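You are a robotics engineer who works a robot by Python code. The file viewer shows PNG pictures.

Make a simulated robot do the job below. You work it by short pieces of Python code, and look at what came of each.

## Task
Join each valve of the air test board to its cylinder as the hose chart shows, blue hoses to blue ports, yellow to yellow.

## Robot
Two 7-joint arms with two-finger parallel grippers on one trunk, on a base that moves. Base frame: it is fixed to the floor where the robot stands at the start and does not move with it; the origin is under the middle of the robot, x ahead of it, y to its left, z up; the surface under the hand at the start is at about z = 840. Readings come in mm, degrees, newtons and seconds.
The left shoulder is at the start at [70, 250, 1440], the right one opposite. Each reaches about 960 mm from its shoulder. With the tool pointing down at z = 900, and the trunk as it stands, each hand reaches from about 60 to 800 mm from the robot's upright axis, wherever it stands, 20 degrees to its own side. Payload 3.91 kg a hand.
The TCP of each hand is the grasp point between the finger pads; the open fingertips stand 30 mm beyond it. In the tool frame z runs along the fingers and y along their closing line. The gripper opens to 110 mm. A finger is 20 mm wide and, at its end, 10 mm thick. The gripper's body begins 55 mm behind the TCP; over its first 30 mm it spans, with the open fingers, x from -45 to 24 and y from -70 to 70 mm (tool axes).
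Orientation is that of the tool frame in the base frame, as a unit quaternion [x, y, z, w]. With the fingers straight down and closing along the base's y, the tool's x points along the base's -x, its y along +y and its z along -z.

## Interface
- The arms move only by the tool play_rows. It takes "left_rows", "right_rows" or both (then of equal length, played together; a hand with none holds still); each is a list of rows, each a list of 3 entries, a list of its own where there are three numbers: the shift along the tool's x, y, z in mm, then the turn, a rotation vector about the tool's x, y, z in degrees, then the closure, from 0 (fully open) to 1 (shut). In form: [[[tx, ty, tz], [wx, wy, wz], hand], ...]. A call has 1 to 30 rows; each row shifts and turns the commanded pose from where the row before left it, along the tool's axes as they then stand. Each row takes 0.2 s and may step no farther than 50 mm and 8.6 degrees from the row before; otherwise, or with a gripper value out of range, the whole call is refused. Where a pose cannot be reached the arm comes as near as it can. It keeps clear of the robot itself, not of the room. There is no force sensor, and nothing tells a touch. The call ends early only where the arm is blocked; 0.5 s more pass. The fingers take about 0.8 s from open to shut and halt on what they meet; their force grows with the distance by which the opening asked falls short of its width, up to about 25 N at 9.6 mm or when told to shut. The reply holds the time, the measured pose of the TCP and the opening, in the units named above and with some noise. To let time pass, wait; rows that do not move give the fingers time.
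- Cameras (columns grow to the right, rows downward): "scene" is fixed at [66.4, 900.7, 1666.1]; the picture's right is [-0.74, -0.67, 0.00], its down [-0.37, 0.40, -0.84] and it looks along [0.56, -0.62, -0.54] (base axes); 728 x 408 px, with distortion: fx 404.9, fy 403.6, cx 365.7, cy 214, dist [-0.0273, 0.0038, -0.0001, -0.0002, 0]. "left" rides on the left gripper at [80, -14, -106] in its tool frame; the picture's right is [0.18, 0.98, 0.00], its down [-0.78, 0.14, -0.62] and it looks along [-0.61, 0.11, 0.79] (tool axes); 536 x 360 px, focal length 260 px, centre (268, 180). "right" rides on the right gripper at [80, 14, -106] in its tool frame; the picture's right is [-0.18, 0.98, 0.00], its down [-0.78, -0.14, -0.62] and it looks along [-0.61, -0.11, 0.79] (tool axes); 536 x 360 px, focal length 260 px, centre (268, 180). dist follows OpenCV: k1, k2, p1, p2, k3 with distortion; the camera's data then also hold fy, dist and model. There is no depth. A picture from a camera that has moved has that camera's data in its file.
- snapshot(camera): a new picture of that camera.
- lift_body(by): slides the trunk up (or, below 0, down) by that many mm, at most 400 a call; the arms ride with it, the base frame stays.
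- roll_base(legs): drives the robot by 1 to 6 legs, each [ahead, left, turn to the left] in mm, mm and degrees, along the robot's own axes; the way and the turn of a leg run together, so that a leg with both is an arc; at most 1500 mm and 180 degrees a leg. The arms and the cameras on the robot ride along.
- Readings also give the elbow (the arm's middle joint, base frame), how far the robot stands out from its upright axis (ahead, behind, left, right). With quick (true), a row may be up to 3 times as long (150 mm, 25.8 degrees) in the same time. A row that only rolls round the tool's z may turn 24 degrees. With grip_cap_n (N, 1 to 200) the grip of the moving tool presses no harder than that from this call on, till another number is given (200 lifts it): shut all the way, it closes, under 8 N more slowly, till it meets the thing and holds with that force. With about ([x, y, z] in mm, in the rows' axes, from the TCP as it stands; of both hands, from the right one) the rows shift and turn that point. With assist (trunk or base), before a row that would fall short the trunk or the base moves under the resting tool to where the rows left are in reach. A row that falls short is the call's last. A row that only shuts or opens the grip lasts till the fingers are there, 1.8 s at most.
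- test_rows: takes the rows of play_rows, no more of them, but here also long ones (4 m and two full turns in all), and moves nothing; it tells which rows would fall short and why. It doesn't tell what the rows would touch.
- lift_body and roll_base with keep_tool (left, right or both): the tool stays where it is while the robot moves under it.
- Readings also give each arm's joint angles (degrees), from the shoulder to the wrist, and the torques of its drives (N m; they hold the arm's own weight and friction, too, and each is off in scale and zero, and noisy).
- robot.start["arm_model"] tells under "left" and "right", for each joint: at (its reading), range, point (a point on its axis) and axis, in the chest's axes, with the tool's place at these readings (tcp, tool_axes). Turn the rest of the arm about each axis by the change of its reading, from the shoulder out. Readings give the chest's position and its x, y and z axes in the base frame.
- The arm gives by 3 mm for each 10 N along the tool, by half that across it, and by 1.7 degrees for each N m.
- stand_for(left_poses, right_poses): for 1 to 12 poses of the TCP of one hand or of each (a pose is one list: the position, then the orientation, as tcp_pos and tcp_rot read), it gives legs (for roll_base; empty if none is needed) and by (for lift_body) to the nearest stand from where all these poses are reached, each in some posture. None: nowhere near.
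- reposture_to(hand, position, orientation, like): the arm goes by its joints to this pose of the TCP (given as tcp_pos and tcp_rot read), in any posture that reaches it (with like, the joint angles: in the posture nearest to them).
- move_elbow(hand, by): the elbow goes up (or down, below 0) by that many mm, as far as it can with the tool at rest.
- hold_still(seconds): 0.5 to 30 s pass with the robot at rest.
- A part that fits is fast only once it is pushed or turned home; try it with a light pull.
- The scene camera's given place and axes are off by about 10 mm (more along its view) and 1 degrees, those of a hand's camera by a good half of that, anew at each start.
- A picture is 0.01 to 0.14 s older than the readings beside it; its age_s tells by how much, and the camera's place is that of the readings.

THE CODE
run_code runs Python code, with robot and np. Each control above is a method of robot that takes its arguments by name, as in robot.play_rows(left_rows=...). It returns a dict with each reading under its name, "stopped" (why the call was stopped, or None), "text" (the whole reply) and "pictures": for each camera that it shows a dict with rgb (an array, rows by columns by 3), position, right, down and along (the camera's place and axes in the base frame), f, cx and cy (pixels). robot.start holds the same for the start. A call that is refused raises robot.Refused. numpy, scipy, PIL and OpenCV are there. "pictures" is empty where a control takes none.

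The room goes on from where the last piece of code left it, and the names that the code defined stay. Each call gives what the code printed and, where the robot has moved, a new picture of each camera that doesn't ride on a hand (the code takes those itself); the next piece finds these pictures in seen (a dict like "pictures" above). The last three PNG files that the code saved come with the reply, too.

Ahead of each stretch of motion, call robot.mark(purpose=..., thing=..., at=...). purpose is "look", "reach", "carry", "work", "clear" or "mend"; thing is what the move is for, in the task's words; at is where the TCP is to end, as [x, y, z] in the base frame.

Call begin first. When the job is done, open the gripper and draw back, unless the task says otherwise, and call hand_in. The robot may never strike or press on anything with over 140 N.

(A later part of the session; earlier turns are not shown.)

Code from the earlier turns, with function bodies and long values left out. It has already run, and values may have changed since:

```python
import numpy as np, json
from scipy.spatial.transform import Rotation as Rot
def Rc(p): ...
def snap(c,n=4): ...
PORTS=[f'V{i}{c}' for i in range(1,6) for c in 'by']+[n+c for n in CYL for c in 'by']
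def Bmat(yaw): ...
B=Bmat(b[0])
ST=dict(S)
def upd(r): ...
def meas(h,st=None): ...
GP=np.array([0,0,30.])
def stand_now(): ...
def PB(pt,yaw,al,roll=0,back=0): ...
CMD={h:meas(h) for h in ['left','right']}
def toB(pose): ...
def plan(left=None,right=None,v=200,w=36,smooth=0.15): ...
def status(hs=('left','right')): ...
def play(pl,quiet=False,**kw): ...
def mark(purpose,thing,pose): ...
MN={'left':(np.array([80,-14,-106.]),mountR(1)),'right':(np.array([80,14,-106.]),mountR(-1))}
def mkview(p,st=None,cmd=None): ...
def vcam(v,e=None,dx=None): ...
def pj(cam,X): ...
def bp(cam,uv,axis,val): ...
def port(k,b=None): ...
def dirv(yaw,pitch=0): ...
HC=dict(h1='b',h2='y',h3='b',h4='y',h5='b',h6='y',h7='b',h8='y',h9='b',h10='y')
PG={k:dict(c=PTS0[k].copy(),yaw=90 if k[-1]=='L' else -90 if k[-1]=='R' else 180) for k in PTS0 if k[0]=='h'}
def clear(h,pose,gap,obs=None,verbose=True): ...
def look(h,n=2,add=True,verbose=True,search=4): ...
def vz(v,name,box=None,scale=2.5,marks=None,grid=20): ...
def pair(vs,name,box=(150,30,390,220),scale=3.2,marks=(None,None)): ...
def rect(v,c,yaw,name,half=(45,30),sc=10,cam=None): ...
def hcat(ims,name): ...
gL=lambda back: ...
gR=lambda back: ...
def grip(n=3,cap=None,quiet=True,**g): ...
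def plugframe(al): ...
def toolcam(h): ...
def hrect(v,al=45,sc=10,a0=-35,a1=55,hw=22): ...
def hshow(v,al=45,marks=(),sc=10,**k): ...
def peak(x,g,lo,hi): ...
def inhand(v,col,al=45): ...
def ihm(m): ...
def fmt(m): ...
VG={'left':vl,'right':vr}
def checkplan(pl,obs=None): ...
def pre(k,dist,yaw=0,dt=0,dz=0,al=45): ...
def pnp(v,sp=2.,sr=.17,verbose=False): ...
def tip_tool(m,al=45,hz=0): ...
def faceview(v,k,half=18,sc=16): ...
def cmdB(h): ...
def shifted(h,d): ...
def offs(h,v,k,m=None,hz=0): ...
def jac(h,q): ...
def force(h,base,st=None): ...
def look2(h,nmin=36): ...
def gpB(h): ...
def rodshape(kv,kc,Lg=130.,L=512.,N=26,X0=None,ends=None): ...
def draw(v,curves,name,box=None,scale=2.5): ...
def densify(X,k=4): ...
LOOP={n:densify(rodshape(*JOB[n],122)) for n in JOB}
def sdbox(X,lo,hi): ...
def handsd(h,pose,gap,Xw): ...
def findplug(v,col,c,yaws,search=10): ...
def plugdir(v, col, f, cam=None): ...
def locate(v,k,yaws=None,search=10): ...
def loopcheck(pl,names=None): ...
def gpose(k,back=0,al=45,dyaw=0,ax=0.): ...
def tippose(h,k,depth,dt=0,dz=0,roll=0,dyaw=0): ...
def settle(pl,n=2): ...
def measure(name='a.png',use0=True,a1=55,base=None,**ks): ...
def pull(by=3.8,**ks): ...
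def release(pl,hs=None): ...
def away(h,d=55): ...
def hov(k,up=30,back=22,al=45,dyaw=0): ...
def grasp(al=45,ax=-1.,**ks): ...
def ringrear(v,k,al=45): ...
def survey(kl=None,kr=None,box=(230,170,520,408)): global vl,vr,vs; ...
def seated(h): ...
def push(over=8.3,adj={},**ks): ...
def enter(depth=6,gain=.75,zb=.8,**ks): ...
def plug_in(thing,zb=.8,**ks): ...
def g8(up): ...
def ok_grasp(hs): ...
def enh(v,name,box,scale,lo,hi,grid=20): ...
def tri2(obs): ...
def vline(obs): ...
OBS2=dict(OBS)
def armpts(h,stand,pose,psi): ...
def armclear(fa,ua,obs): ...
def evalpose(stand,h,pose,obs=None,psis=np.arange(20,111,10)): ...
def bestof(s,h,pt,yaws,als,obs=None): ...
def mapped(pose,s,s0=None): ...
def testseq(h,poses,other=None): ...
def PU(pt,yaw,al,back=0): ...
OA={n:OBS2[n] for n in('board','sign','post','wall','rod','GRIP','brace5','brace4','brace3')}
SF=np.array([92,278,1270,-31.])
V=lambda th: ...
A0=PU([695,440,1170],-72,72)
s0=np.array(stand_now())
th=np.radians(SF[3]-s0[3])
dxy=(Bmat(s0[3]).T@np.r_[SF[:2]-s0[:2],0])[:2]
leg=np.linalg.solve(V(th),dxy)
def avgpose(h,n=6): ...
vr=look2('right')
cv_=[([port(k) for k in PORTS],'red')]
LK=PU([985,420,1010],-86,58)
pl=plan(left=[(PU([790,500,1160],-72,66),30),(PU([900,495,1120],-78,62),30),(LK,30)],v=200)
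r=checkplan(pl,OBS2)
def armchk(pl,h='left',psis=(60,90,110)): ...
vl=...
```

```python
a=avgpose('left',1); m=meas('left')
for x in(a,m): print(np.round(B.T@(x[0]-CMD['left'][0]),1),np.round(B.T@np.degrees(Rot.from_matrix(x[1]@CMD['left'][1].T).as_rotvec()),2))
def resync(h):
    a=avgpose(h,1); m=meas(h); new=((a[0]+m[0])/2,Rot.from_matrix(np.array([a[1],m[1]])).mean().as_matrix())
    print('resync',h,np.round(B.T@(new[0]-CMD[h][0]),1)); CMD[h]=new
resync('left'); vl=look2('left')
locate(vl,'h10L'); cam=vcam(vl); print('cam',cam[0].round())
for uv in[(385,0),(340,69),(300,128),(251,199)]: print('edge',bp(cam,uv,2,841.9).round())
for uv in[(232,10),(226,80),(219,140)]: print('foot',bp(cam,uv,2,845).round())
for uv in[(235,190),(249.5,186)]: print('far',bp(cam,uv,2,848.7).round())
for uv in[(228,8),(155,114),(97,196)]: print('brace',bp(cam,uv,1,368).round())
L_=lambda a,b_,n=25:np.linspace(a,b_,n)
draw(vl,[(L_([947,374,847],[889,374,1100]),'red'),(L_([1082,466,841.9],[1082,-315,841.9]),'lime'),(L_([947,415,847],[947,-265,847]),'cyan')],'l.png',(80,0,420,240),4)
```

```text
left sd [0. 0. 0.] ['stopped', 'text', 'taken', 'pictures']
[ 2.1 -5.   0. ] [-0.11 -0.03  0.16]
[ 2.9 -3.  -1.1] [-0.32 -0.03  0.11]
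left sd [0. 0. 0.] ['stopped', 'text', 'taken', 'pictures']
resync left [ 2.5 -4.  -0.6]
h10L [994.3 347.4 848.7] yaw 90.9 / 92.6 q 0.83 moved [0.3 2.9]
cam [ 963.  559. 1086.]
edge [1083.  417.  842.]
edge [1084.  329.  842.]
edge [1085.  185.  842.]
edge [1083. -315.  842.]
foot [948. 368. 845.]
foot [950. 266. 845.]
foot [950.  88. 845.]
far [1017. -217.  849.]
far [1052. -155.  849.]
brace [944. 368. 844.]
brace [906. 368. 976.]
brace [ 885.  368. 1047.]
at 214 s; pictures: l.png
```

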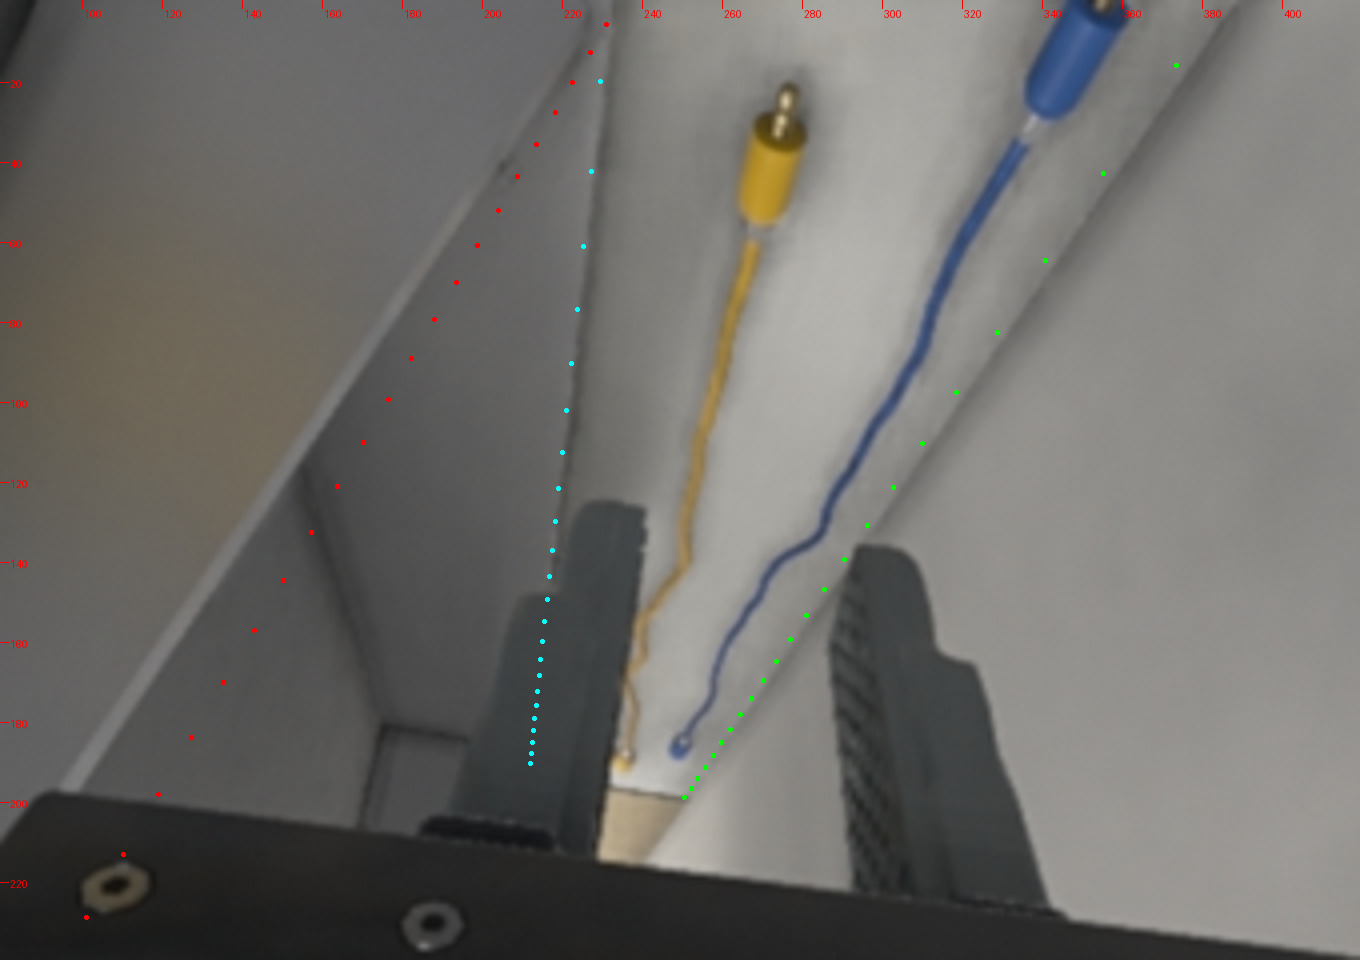

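```python
def gdrag(k,yaw,al,back=0,up=0,ax=-3):
    c=PG[k]['c']+dirv(PG[k]['yaw'])*ax; return PU([c[0],c[1],849.6+up],yaw,al,back=back)
G=gdrag('h10L',-90,48); print(clear('left',G,30,OBS2),evalpose(np.array(stand_now()),'left',G,OBS2))
pl=settle(plan(left=[(gdrag('h10L',-90,50,45,25),30),(gdrag('h10L',-90,48,26,4),30,90)],v=160),1)
r=checkplan(pl,OBS2); armchk(pl)
if 'every row' in r['text']:
    play(pl); print(B.T@np.array(ST['left_elbow']),np.round(stand_now(),1))
    vl=look2('left'); locate(vl,'h10L'); vz(vl,'l.png',scale=2.2)
```

```text
[(1.0, 'finger', 'table'), (7.4, 'body', 'brace1')] (np.float64(4.659990855659302), np.int64(20))
left clear ((20.8, 'body', 'brace2'), 7)
hands apart 834 7
9 rows: every row is in reach
arm [(37, 'wall'), (37, 'wall'), (37, 'wall')]
left t=216.1 gp [994.5 361.8 872.9] err [0.3 4.4 0.8] [ 0.3  0.1 -0. ] gap 30.5 q [ 68  47 -89  29 141 -68 -96]
[ 646.6   561.53 1165.1 ] [  91.5  270.8 1269.8  -30.4]
h10L [993.9 350.9 848.7] yaw 92.3 / 93.2 q 0.68 moved [-0.4  3.4]
at 216 s; pictures: scene, l.png
```

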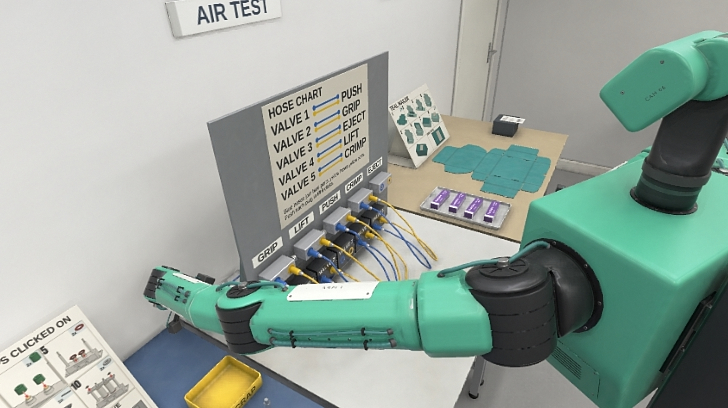

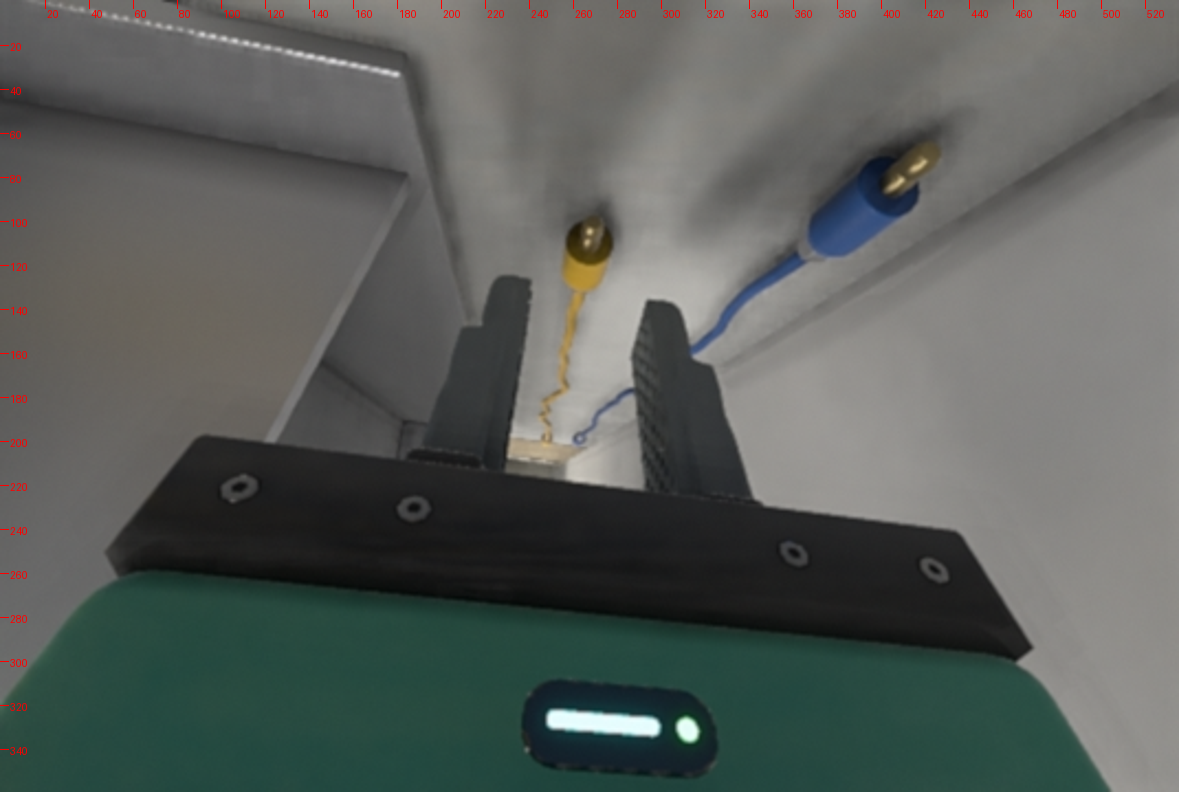

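```python
resync('left'); vl=look2('left'); locate(vl,'h10L'); 
f=findplug(vl,'b',PG['h9L']['c'],[90,100],8); print(f and (f['c'].round(1),f['yaw'],f['q']))
G=gdrag('h10L',-89,48,ax=-3.5); print(clear('left',G,30,OBS2))
pl=plan(left=[(gdrag('h10L',-89,48,12,ax=-3.5),None,70),(G,None,40)],smooth=.1)
pl['left']+=[(*pl['left'][-1][:2],g) for g in(24,12,0,0)]
r=checkplan(pl,OBS2)
if 'every row' in r['text']:
    play(pl); vl=look2('left'); vz(vl,'l.png',(140,30,420,240),4)
```

```text
left sd [0. 0. 0.] ['stopped', 'text', 'taken', 'pictures']
resync left [-0.1  3.6  0.5]
h10L [993.8 352.3 848.7] yaw 92.7 / 93.2 q 0.68 moved [-0.1  1.4]
(array([1053.2,  403.7,  848.7]), np.float64(92.01751730770256), np.float64(0.7718446601941747))
[(1.0, 'finger', 'table'), (8.0, 'body', 'brace1')]
left clear ((1.0, 'finger', 'table'), 4)
hands apart 827 4
9 rows: every row is in reach
left t=218.7 gp [994.  348.8 849.6] err [-1.1 -1.5 -0.2] [-0.4 -0.  -0.3] gap 13.6 q [ 66  44 -87  26 142 -67 -97]
at 219 s; pictures: scene, l.png
```

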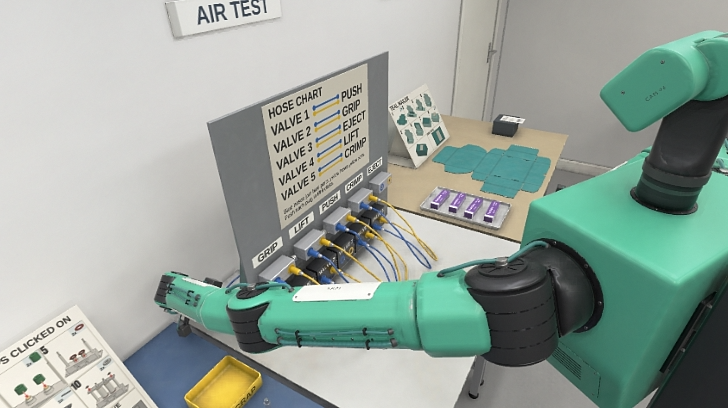

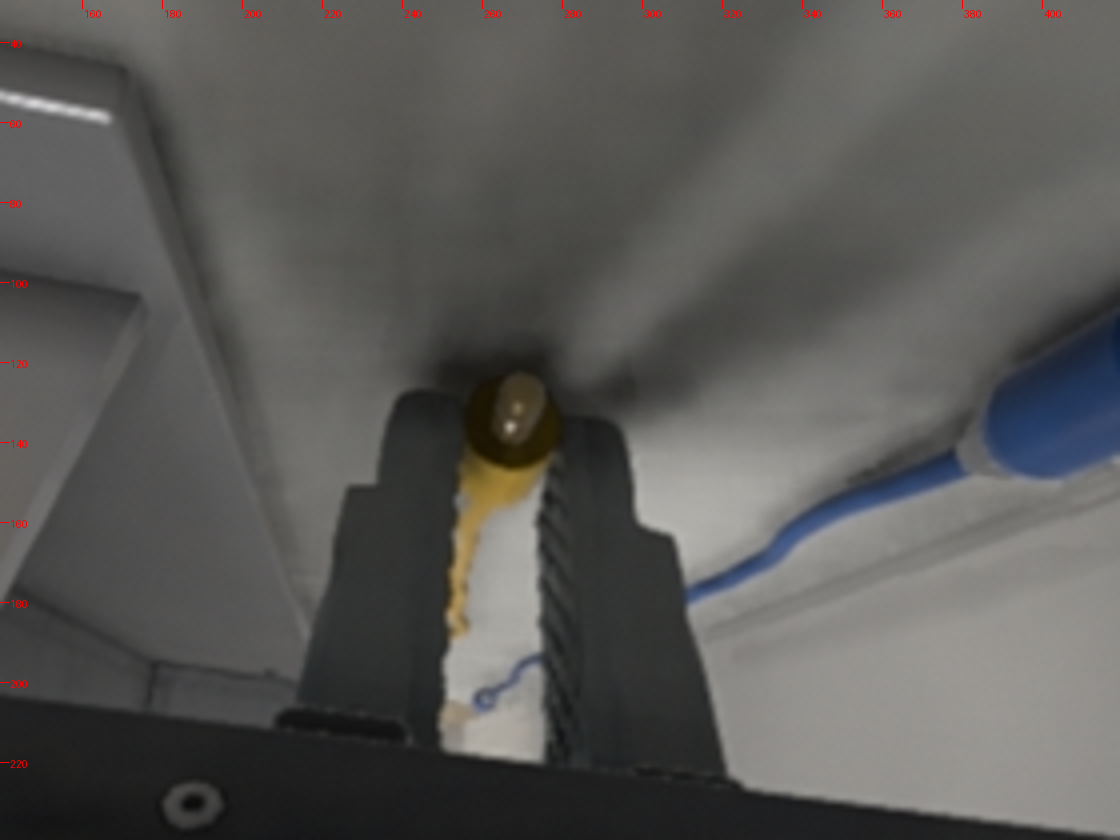

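```python
TOP=PU([965,535,1400],-72,45)
pl=plan(left=[(PU([996,368,885],-89,48),None,110),(PU([996,440,1050],-84,47),None),(PU([985,505,1270],-76,45),None),(TOP,None,130)],v=200,smooth=.25)
r=checkplan(pl,OBS2); armchk(pl)
if 'every row' in r['text']:
    mark('carry','yellow hose to the front of the board',PU([495,400,849],-100,45))
    play(settle(pl,2)); print(B.T@np.array(ST['left_elbow']),np.round(stand_now(),1))
    vl=look2('left'); vz(vl,'l.png',scale=2); vs=mkview(snap('scene',2)); vz(vs,'s.png',(40,40,400,408),3)
```

```text
left clear ((4.2, 'finger', 'table'), 0)
hands apart 828 0
22 rows: every row is in reach
arm [(30, 'sign'), (35, 'sign'), (37, 'board')]
left t=223.6 gp [ 965.  535. 1400.] err [-0.7  2.4 -0.4] [-0.1  0.1  0.1] gap 13.6 q [ 119   65  -81   41  112 -100  -54]
[ 595.63  676.05 1368.8 ] [  91.4  270.4 1272.5  -30.4]
at 225 s; pictures: scene, l.png, s.png
```

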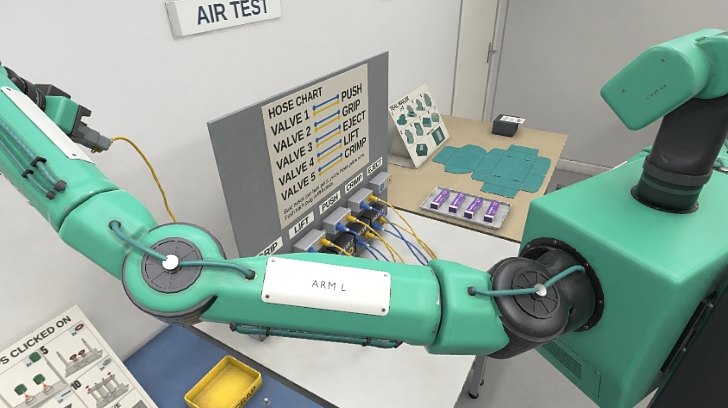

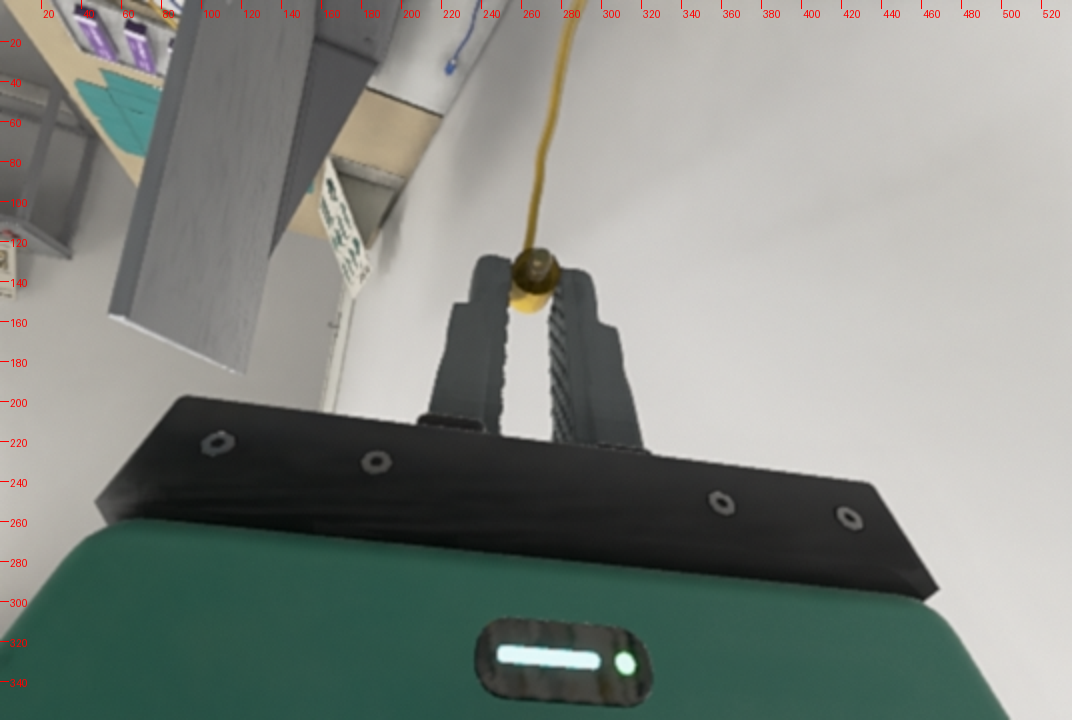

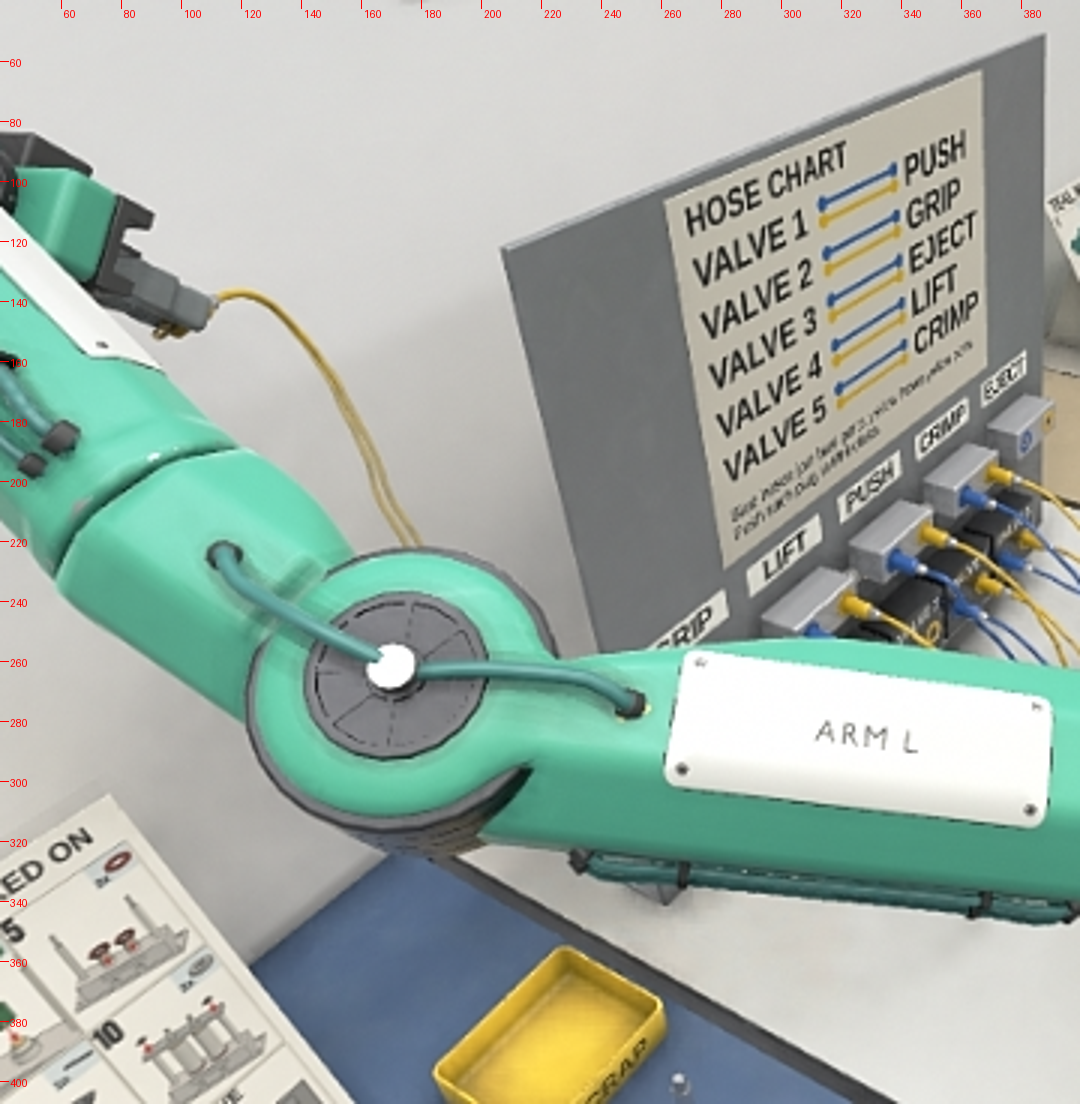

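```python
ims=[snap('scene',1) for i in range(6)]
mn=np.min([p['rgb'][...,2] for p in ims],0); v=mkview(ims[-1]); k=np.argmin([p['rgb'][...,2] for p in ims],0)
v['rgb']=np.take_along_axis(np.array([p['rgb'] for p in ims]),k[None,...,None],0)[0]
gp=cmdB('left')[0]+cmdB('left')[1]@GP
cv_=[(np.linspace(gp+dirv(-72)*o+[0,0,-100],gp+dirv(-72)*o+[0,0,-530],12),c) for o,c in((50,'red'),(100,'cyan'))]
draw(v,cv_,'s.png',(80,110,280,330),4.5)
print([p['raw'][0].get('taken') for p in ims])
```

```text
['', '', '', '', '', '']
at 229 s; pictures: s.png
```

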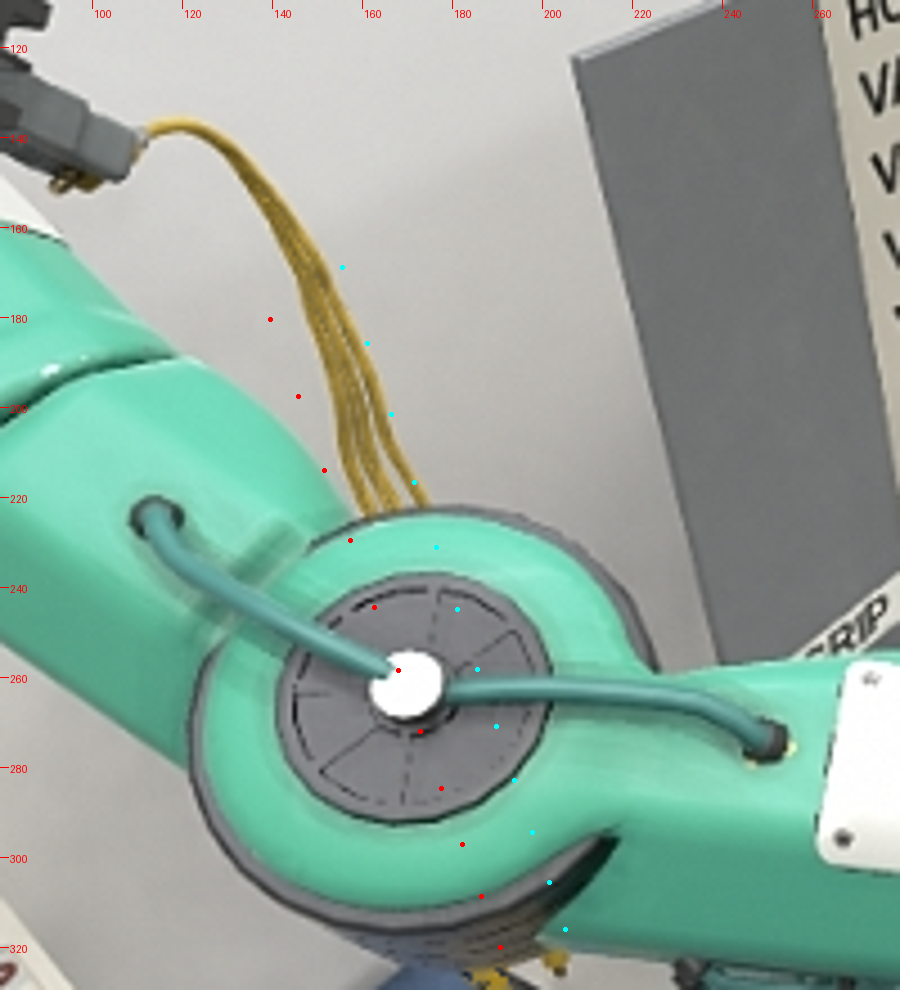

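```python
s=np.array(stand_now())
CARRY=[PU([830,555,1440],-78,45),PU([640,555,1440],-88,45),PU([520,450,1440],-108,45),PU([510,200,1430],-108,45),PU([500,-70,1410],-100,45)]
LAYP=[PU([500,-55,1375],-100,45),PU([505,120,1230],-112,45),PU([512,240,1110],-120,45),PU([510,350,990],-118,45),PU([502,402,895],-108,47),PU([497,415,852],-102,48)]
print([round(evalpose(s,'left',p)[0]) for p in CARRY+LAYP])
pl=plan(left=[(p,None) for p in CARRY],v=220,smooth=.42)
r=checkplan(pl,OBS2); armchk(pl)
print(testseq('left',CARRY+LAYP))
hang=np.array([toB(x[:2])[0]+toB(x[:2])[1]@GP+85*dirv(np.degrees(np.arctan2(*toB(x[:2])[1][[1,0],2])))+[0,0,-540] for x in pl['left']]); print(hang[::3].round())
```

```text
[12, 2, 10, 27, 46, 40, 14, 8, 10, 14, 16]
left clear ((85.9, 'body', 'wall'), 0)
hands apart 353 29
30 rows: every row is in reach
arm [(81, 'board'), (111, 'board'), (120, 'wall')]
every row is in reach
[[ 984.  455.  862.]
 [ 935.  460.  874.]
 [ 824.  467.  892.]
 [ 691.  456.  899.]
 [ 568.  399.  899.]
 [ 503.  300.  897.]
 [ 487.  177.  892.]
 [ 485.   50.  885.]
 [ 485.  -68.  876.]
 [ 485. -139.  871.]]
at 232 s; pictures: scene
```

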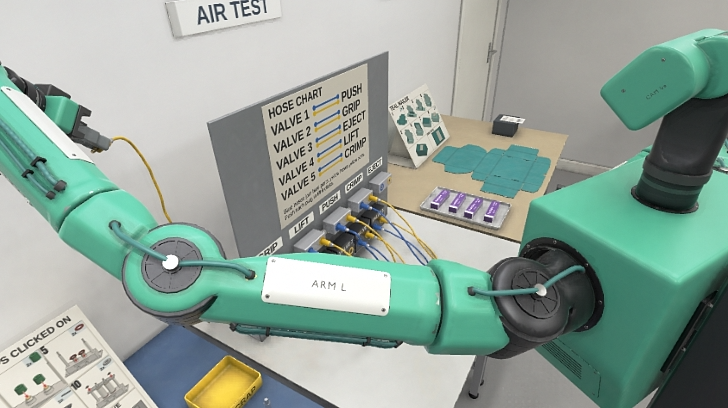

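```python
sc=vcam(vs)[0]; print(sc.round())
cands={k:v for k,v in list(globals().items()) if isinstance(v,dict) and 'rgb' in v and 'tool' in v}
cands.update({'VG'+h:v for h,v in VG.items()})
for k,v in cands.items():
    c=vcam(v); X=np.array([[sc[0],sc[1],z] for z in(0,300,600)]); zz=((X-c[0])@c[1])[:,2]; print(k,v['h'],c[0].round(),pj(c,X).round().tolist(),zz.round())
```

```text
[ 248.  861. 1660.]
vl left [ 903.  683. 1442.] [[611.0, 1810.0], [599.0, 1318.0], [591.0, 944.0]] [-245. -284. -323.]
vr right [ 280. -275. 1086.] [[228.0, 452.0], [202.0, 552.0], [143.0, 778.0]] [1080.  782.  484.]
VGleft left [ 418.  164. 1006.] [[226.0, 34.0], [223.0, -34.0], [216.0, -184.0]] [1067.  772.  476.]
VGright right [ 668. -247. 1014.] [[193.0, 528.0], [143.0, 680.0], [0.0, 1106.0]] [918. 622. 326.]
at 232 s; pictures: none, as the robot has not moved
```

```python
draw(VG['left'],[(np.array([[sc[0],sc[1],z] for z in(0,50,100,150)]),'red')],'l.png',scale=2.2)
```

```text
at 232 s; pictures: l.png
```

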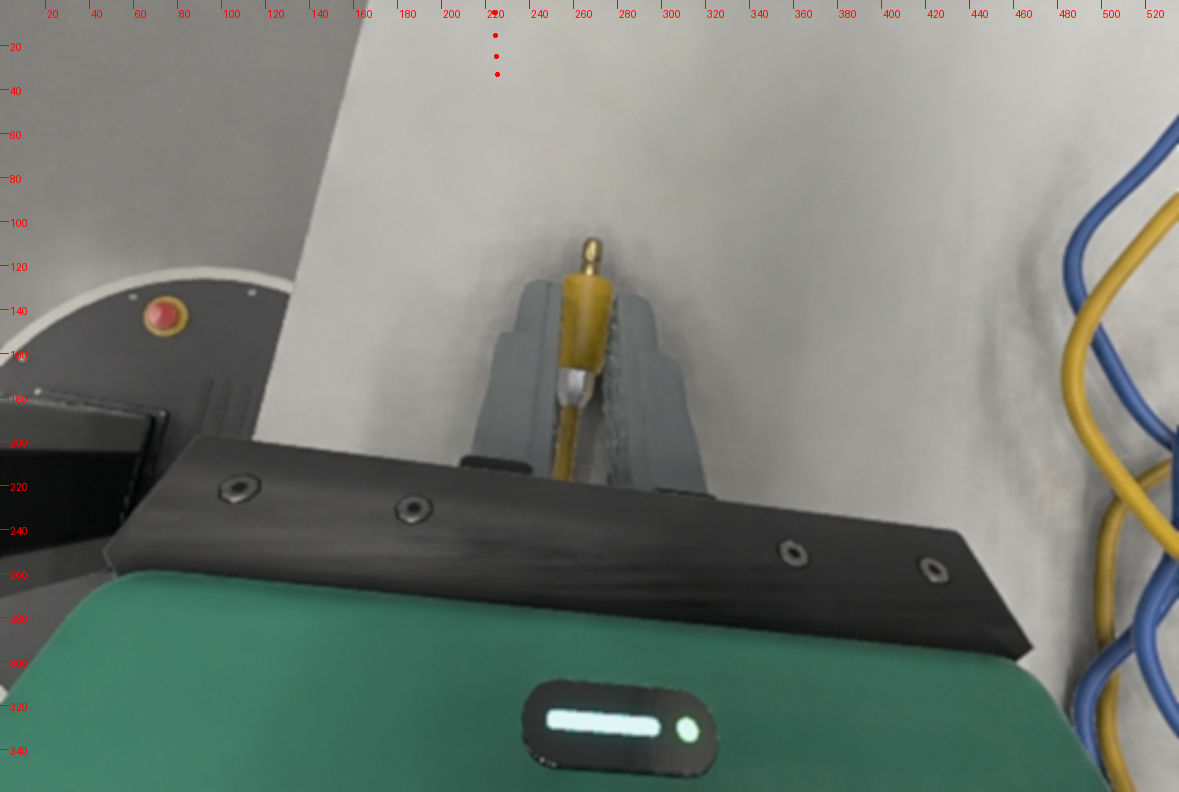

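```python
CARRY=[PU([830,555,1440],-78,45),PU([630,555,1440],-96,45),PU([525,440,1435],-112,45),PU([510,200,1425],-108,45),PU([500,-70,1410],-100,45)]
pl=plan(left=[(p,None) for p in CARRY],v=225,smooth=.42)
r=checkplan(pl,OBS2)
if 'every row' in r['text']:
    play(pl); print(B.T@np.array(ST['left_elbow']),np.round(stand_now(),1))
    vr=look2('right'); vz(vr,'r.png',scale=2); vs=mkview(snap('scene',1)); vz(vs,'s.png',(240,40,600,408),3)
```

```text
left clear ((86.0, 'body', 'wall'), 0)
hands apart 353 28
29 rows: every row is in reach
left t=242.2 gp [ 500.  -70. 1410.] err [-3.9  0.7  1.7] [ 0.  -0.1  0.1] gap 13.6 q [127  26 -90  99 120 -56   8]
[ 609.94  437.88 1493.5 ] [  89.8  269.9 1269.3  -30.4]
at 243 s; pictures: scene, r.png, s.png
```

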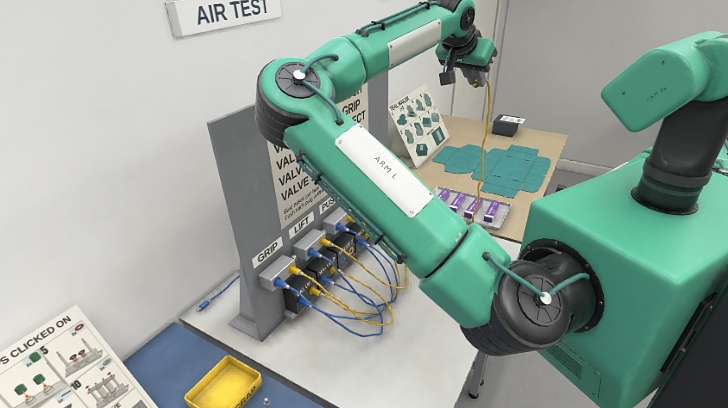

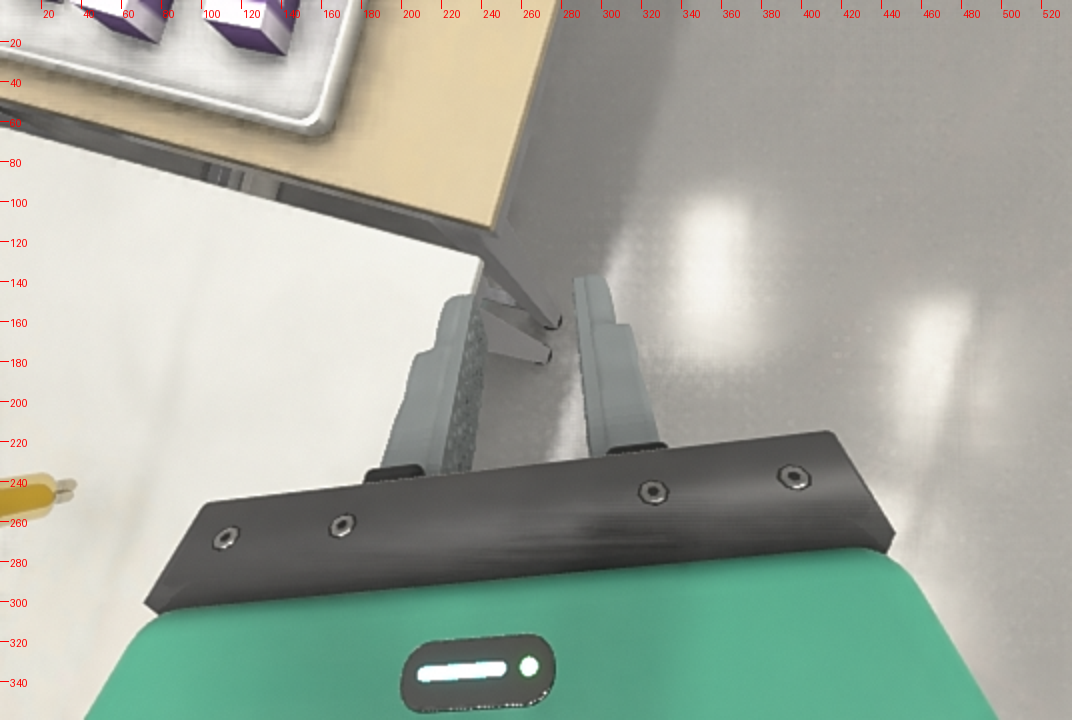

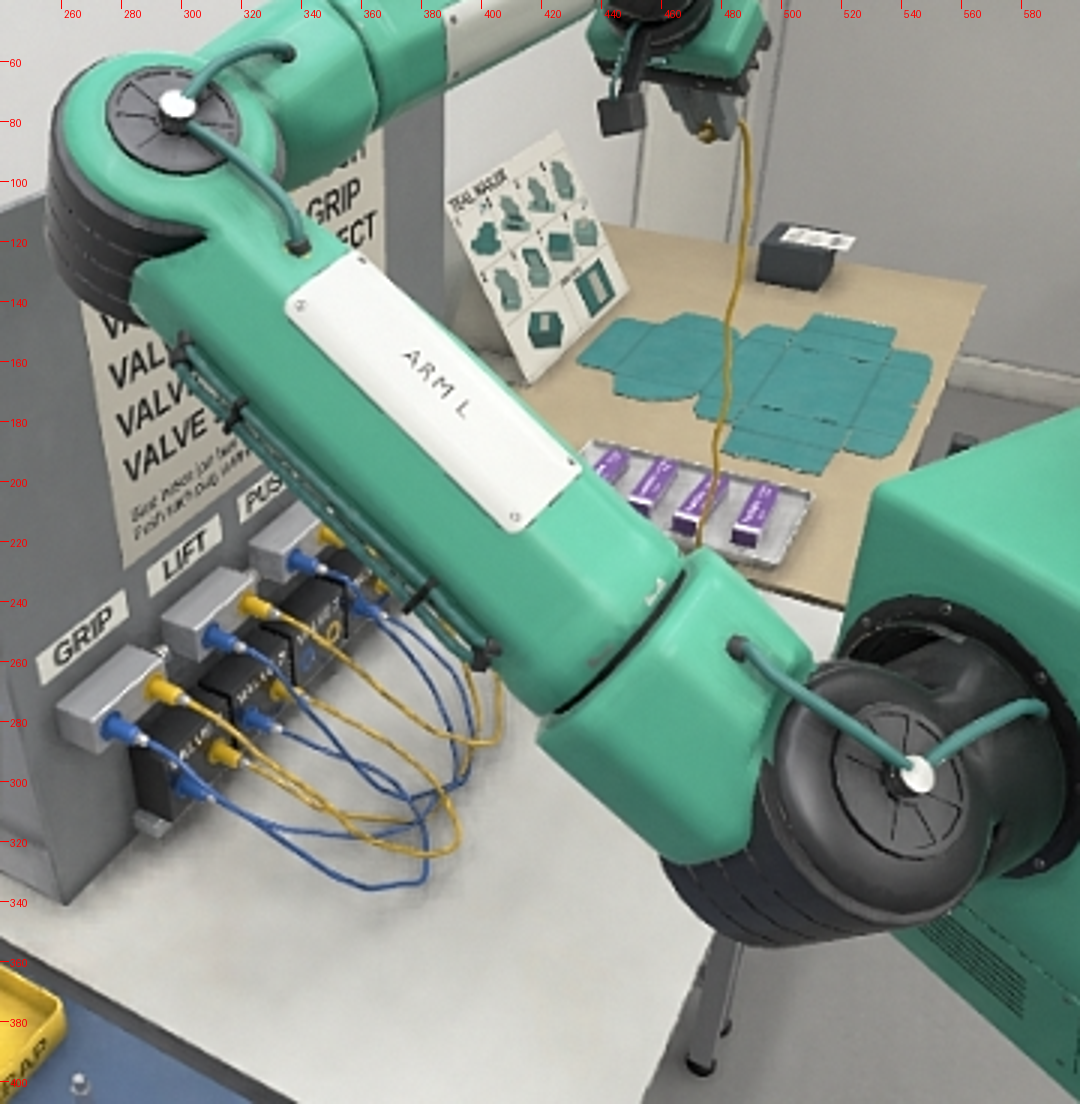

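```python
c=vcam(vr); print(c[0].round(),[bp(c,(36,243),2,z).round() for z in(850,870,890)])
pl=plan(left=[(PU([500,-55,1375],-100,45),None,110),(PU([505,120,1230],-112,45),None,170),(PU([512,240,1110],-120,45),None),(PU([510,350,990],-118,45),None),(PU([502,402,895],-108,47),None,150),(PU([497,415,851],-102,48),None,70)],v=190,smooth=.25)
r=checkplan(pl,OBS2); armchk(pl); loopcheck(pl)
```

```text
[ 279. -276. 1086.] [array([ 514., -148.,  850.]), array([ 494., -159.,  870.]), array([ 474., -169.,  890.])]
left clear ((2.4, 'finger', 'table'), 28)
hands apart 320 6
29 rows: every row is in reach
arm [(63, 'post'), (63, 'post'), (63, 'post')]
left loops []
at 243 s; pictures: scene
```

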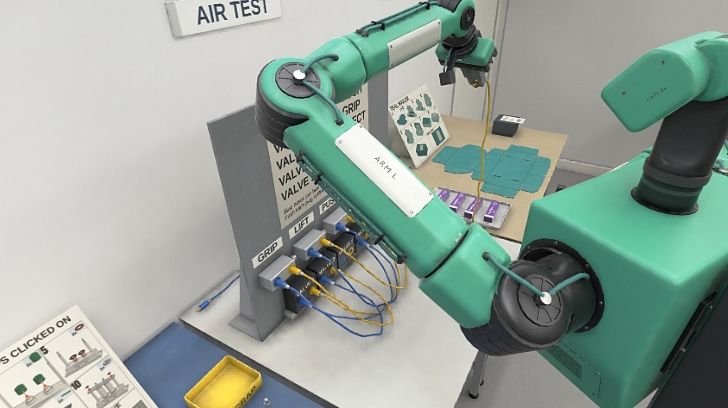

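```python
play(settle(pl,1)); print(B.T@np.array(ST['left_elbow']),np.round(stand_now(),1))
vr=look2('right'); vl=look2('left'); vz(vl,'l.png',scale=2); vz(vr,'r.png',scale=2)
```

```text
left t=249.7 gp [497. 415. 851.] err [-0.4 -0.6 -1.3] [-0.4 -0.1 -0.2] gap 13.6 q [  70   97 -125  128  115  -19  -84]
[ 447.12  812.68 1270.9 ] [  89.4  272.  1271.9  -30.4]
at 250 s; pictures: scene, l.png, r.png
```

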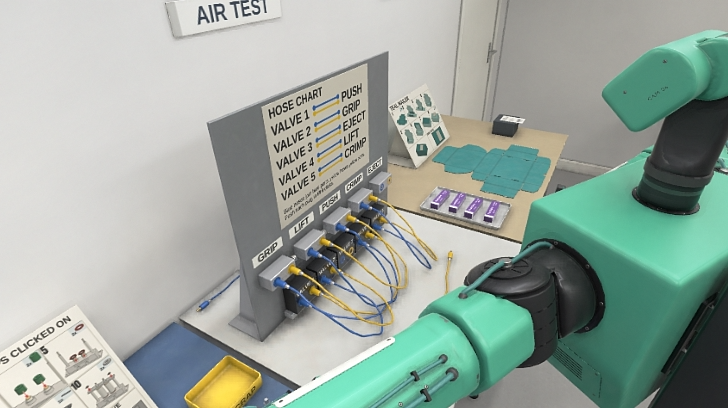

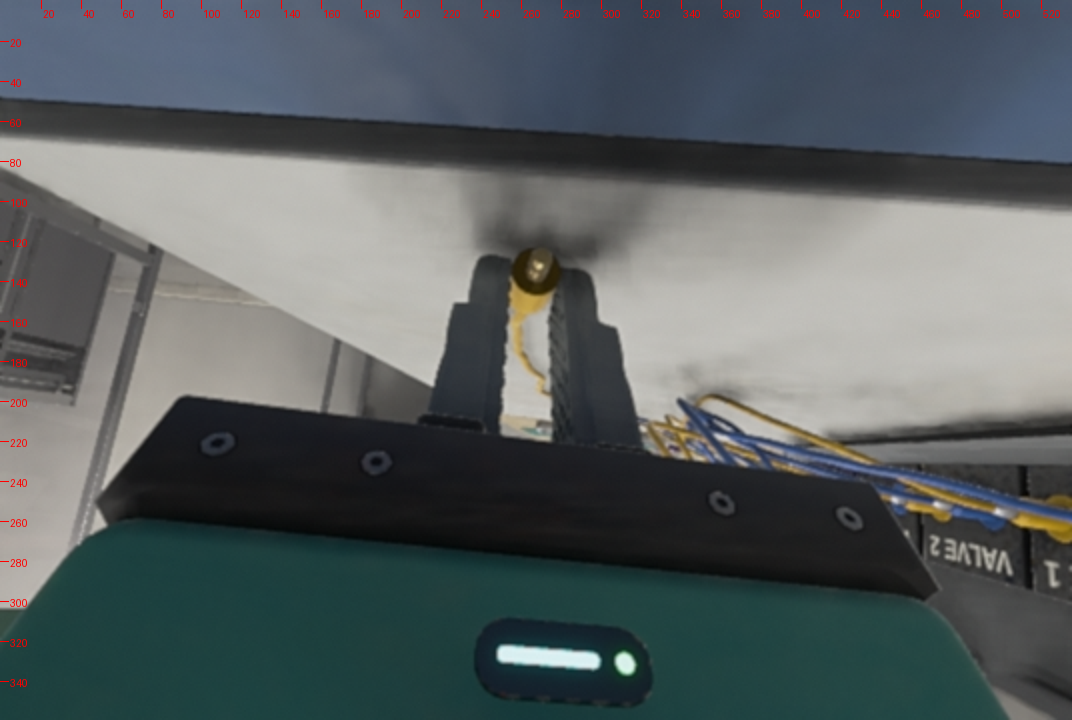

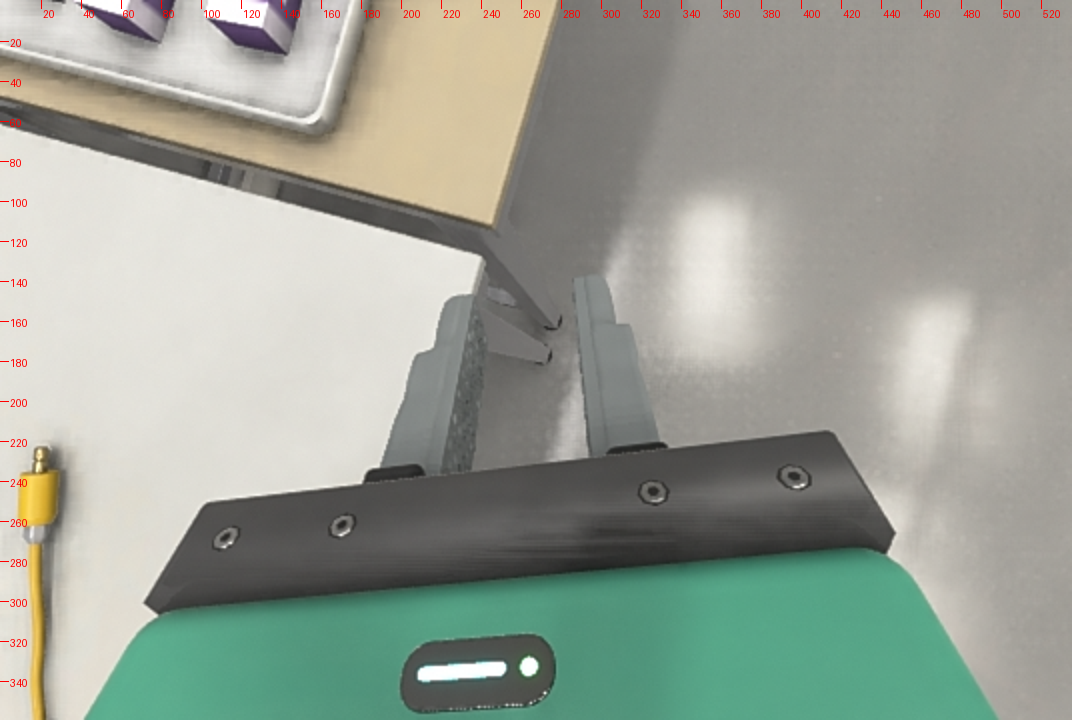

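```python
PG['h10R']=dict(c=bp(vcam(vr),(19,248),2,848.7),yaw=-75); locate(vr,'h10R')
PG['h10L']=dict(c=np.array([497,415,848.7])+3.5*dirv(78),yaw=78)
gl=hov('h10L',18); gr=hov('h10R',20)
pl=release(plan(left=[(PU([498,421,875],-102,52),30,70),(PB([503,418,880],78,90),30),(gl,30)],right=[(PB([400,-220,925],-70,48),30),(gr,30)],v=150,w=38),hs=['left'])
r=checkplan(pl,OBS2); loopcheck(pl); armchk(pl)
```

```text
h10R [ 533.1 -135.5  848.7] yaw -78.1 / -75.6 q 0.92 moved [0.5 0.5]
left clear ((2.4, 'finger', 'table'), 0)
right clear ((35.2, 'finger', 'table'), 17)
hands apart 109 17
18 rows: every row is in reach
left loops []
right loops []
arm [(37, 'post'), (63, 'post'), (63, 'post')]
at 250 s; pictures: scene
```

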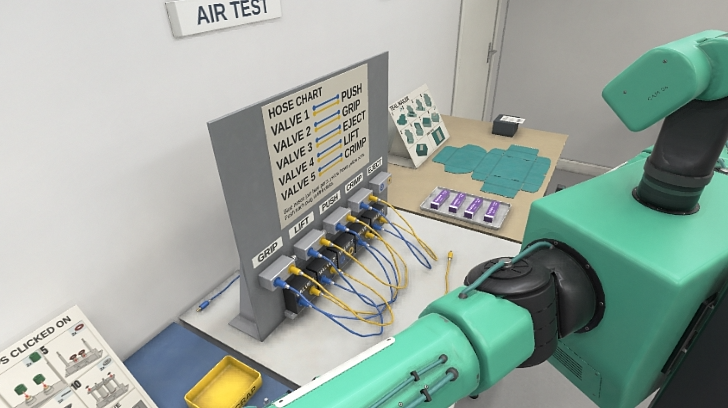

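```python
print([handsd('right',gpose('h10R'),30,LOOP[n]) for n in 'IJ'])
mark('reach','yellow hose for valve 3 and EJECT',gpose('h10L'))
play(settle(pl,1)); print(B.T@np.array(ST['left_elbow']),np.round(stand_now(),1))
survey('h10L','h10R')
```

```text
[(13, 'body'), (-2, 'body')]
left t=255.0 gp [494.5 403.2 882.2] err [-0.5 -0.1 -0.3] [-0.  -0.1 -0.1] gap 30.6 q [  76   43 -120  131   73 -110   26]
right t=255.0 gp [ 529.3 -120.5  884.2] err [-3.5 -1.6 -0.7] [0.2 0.3 0.1] gap 30.4 q [  77   17 -110  102   42 -103  -43]
[ 658.11  528.64 1185.7 ] [  90.8  272.2 1268.6  -30.4]
h10L [494.7 414.  848.7] yaw 78.8 / 79.7 q 0.94 moved [-3.1 -4.5]
h10R [ 534.9 -135.9  848.7] yaw -75.8 / -75.8 q 0.95 moved [ 1.8 -0.3]
at 255 s; pictures: scene, l.png, r.png, s.png
```

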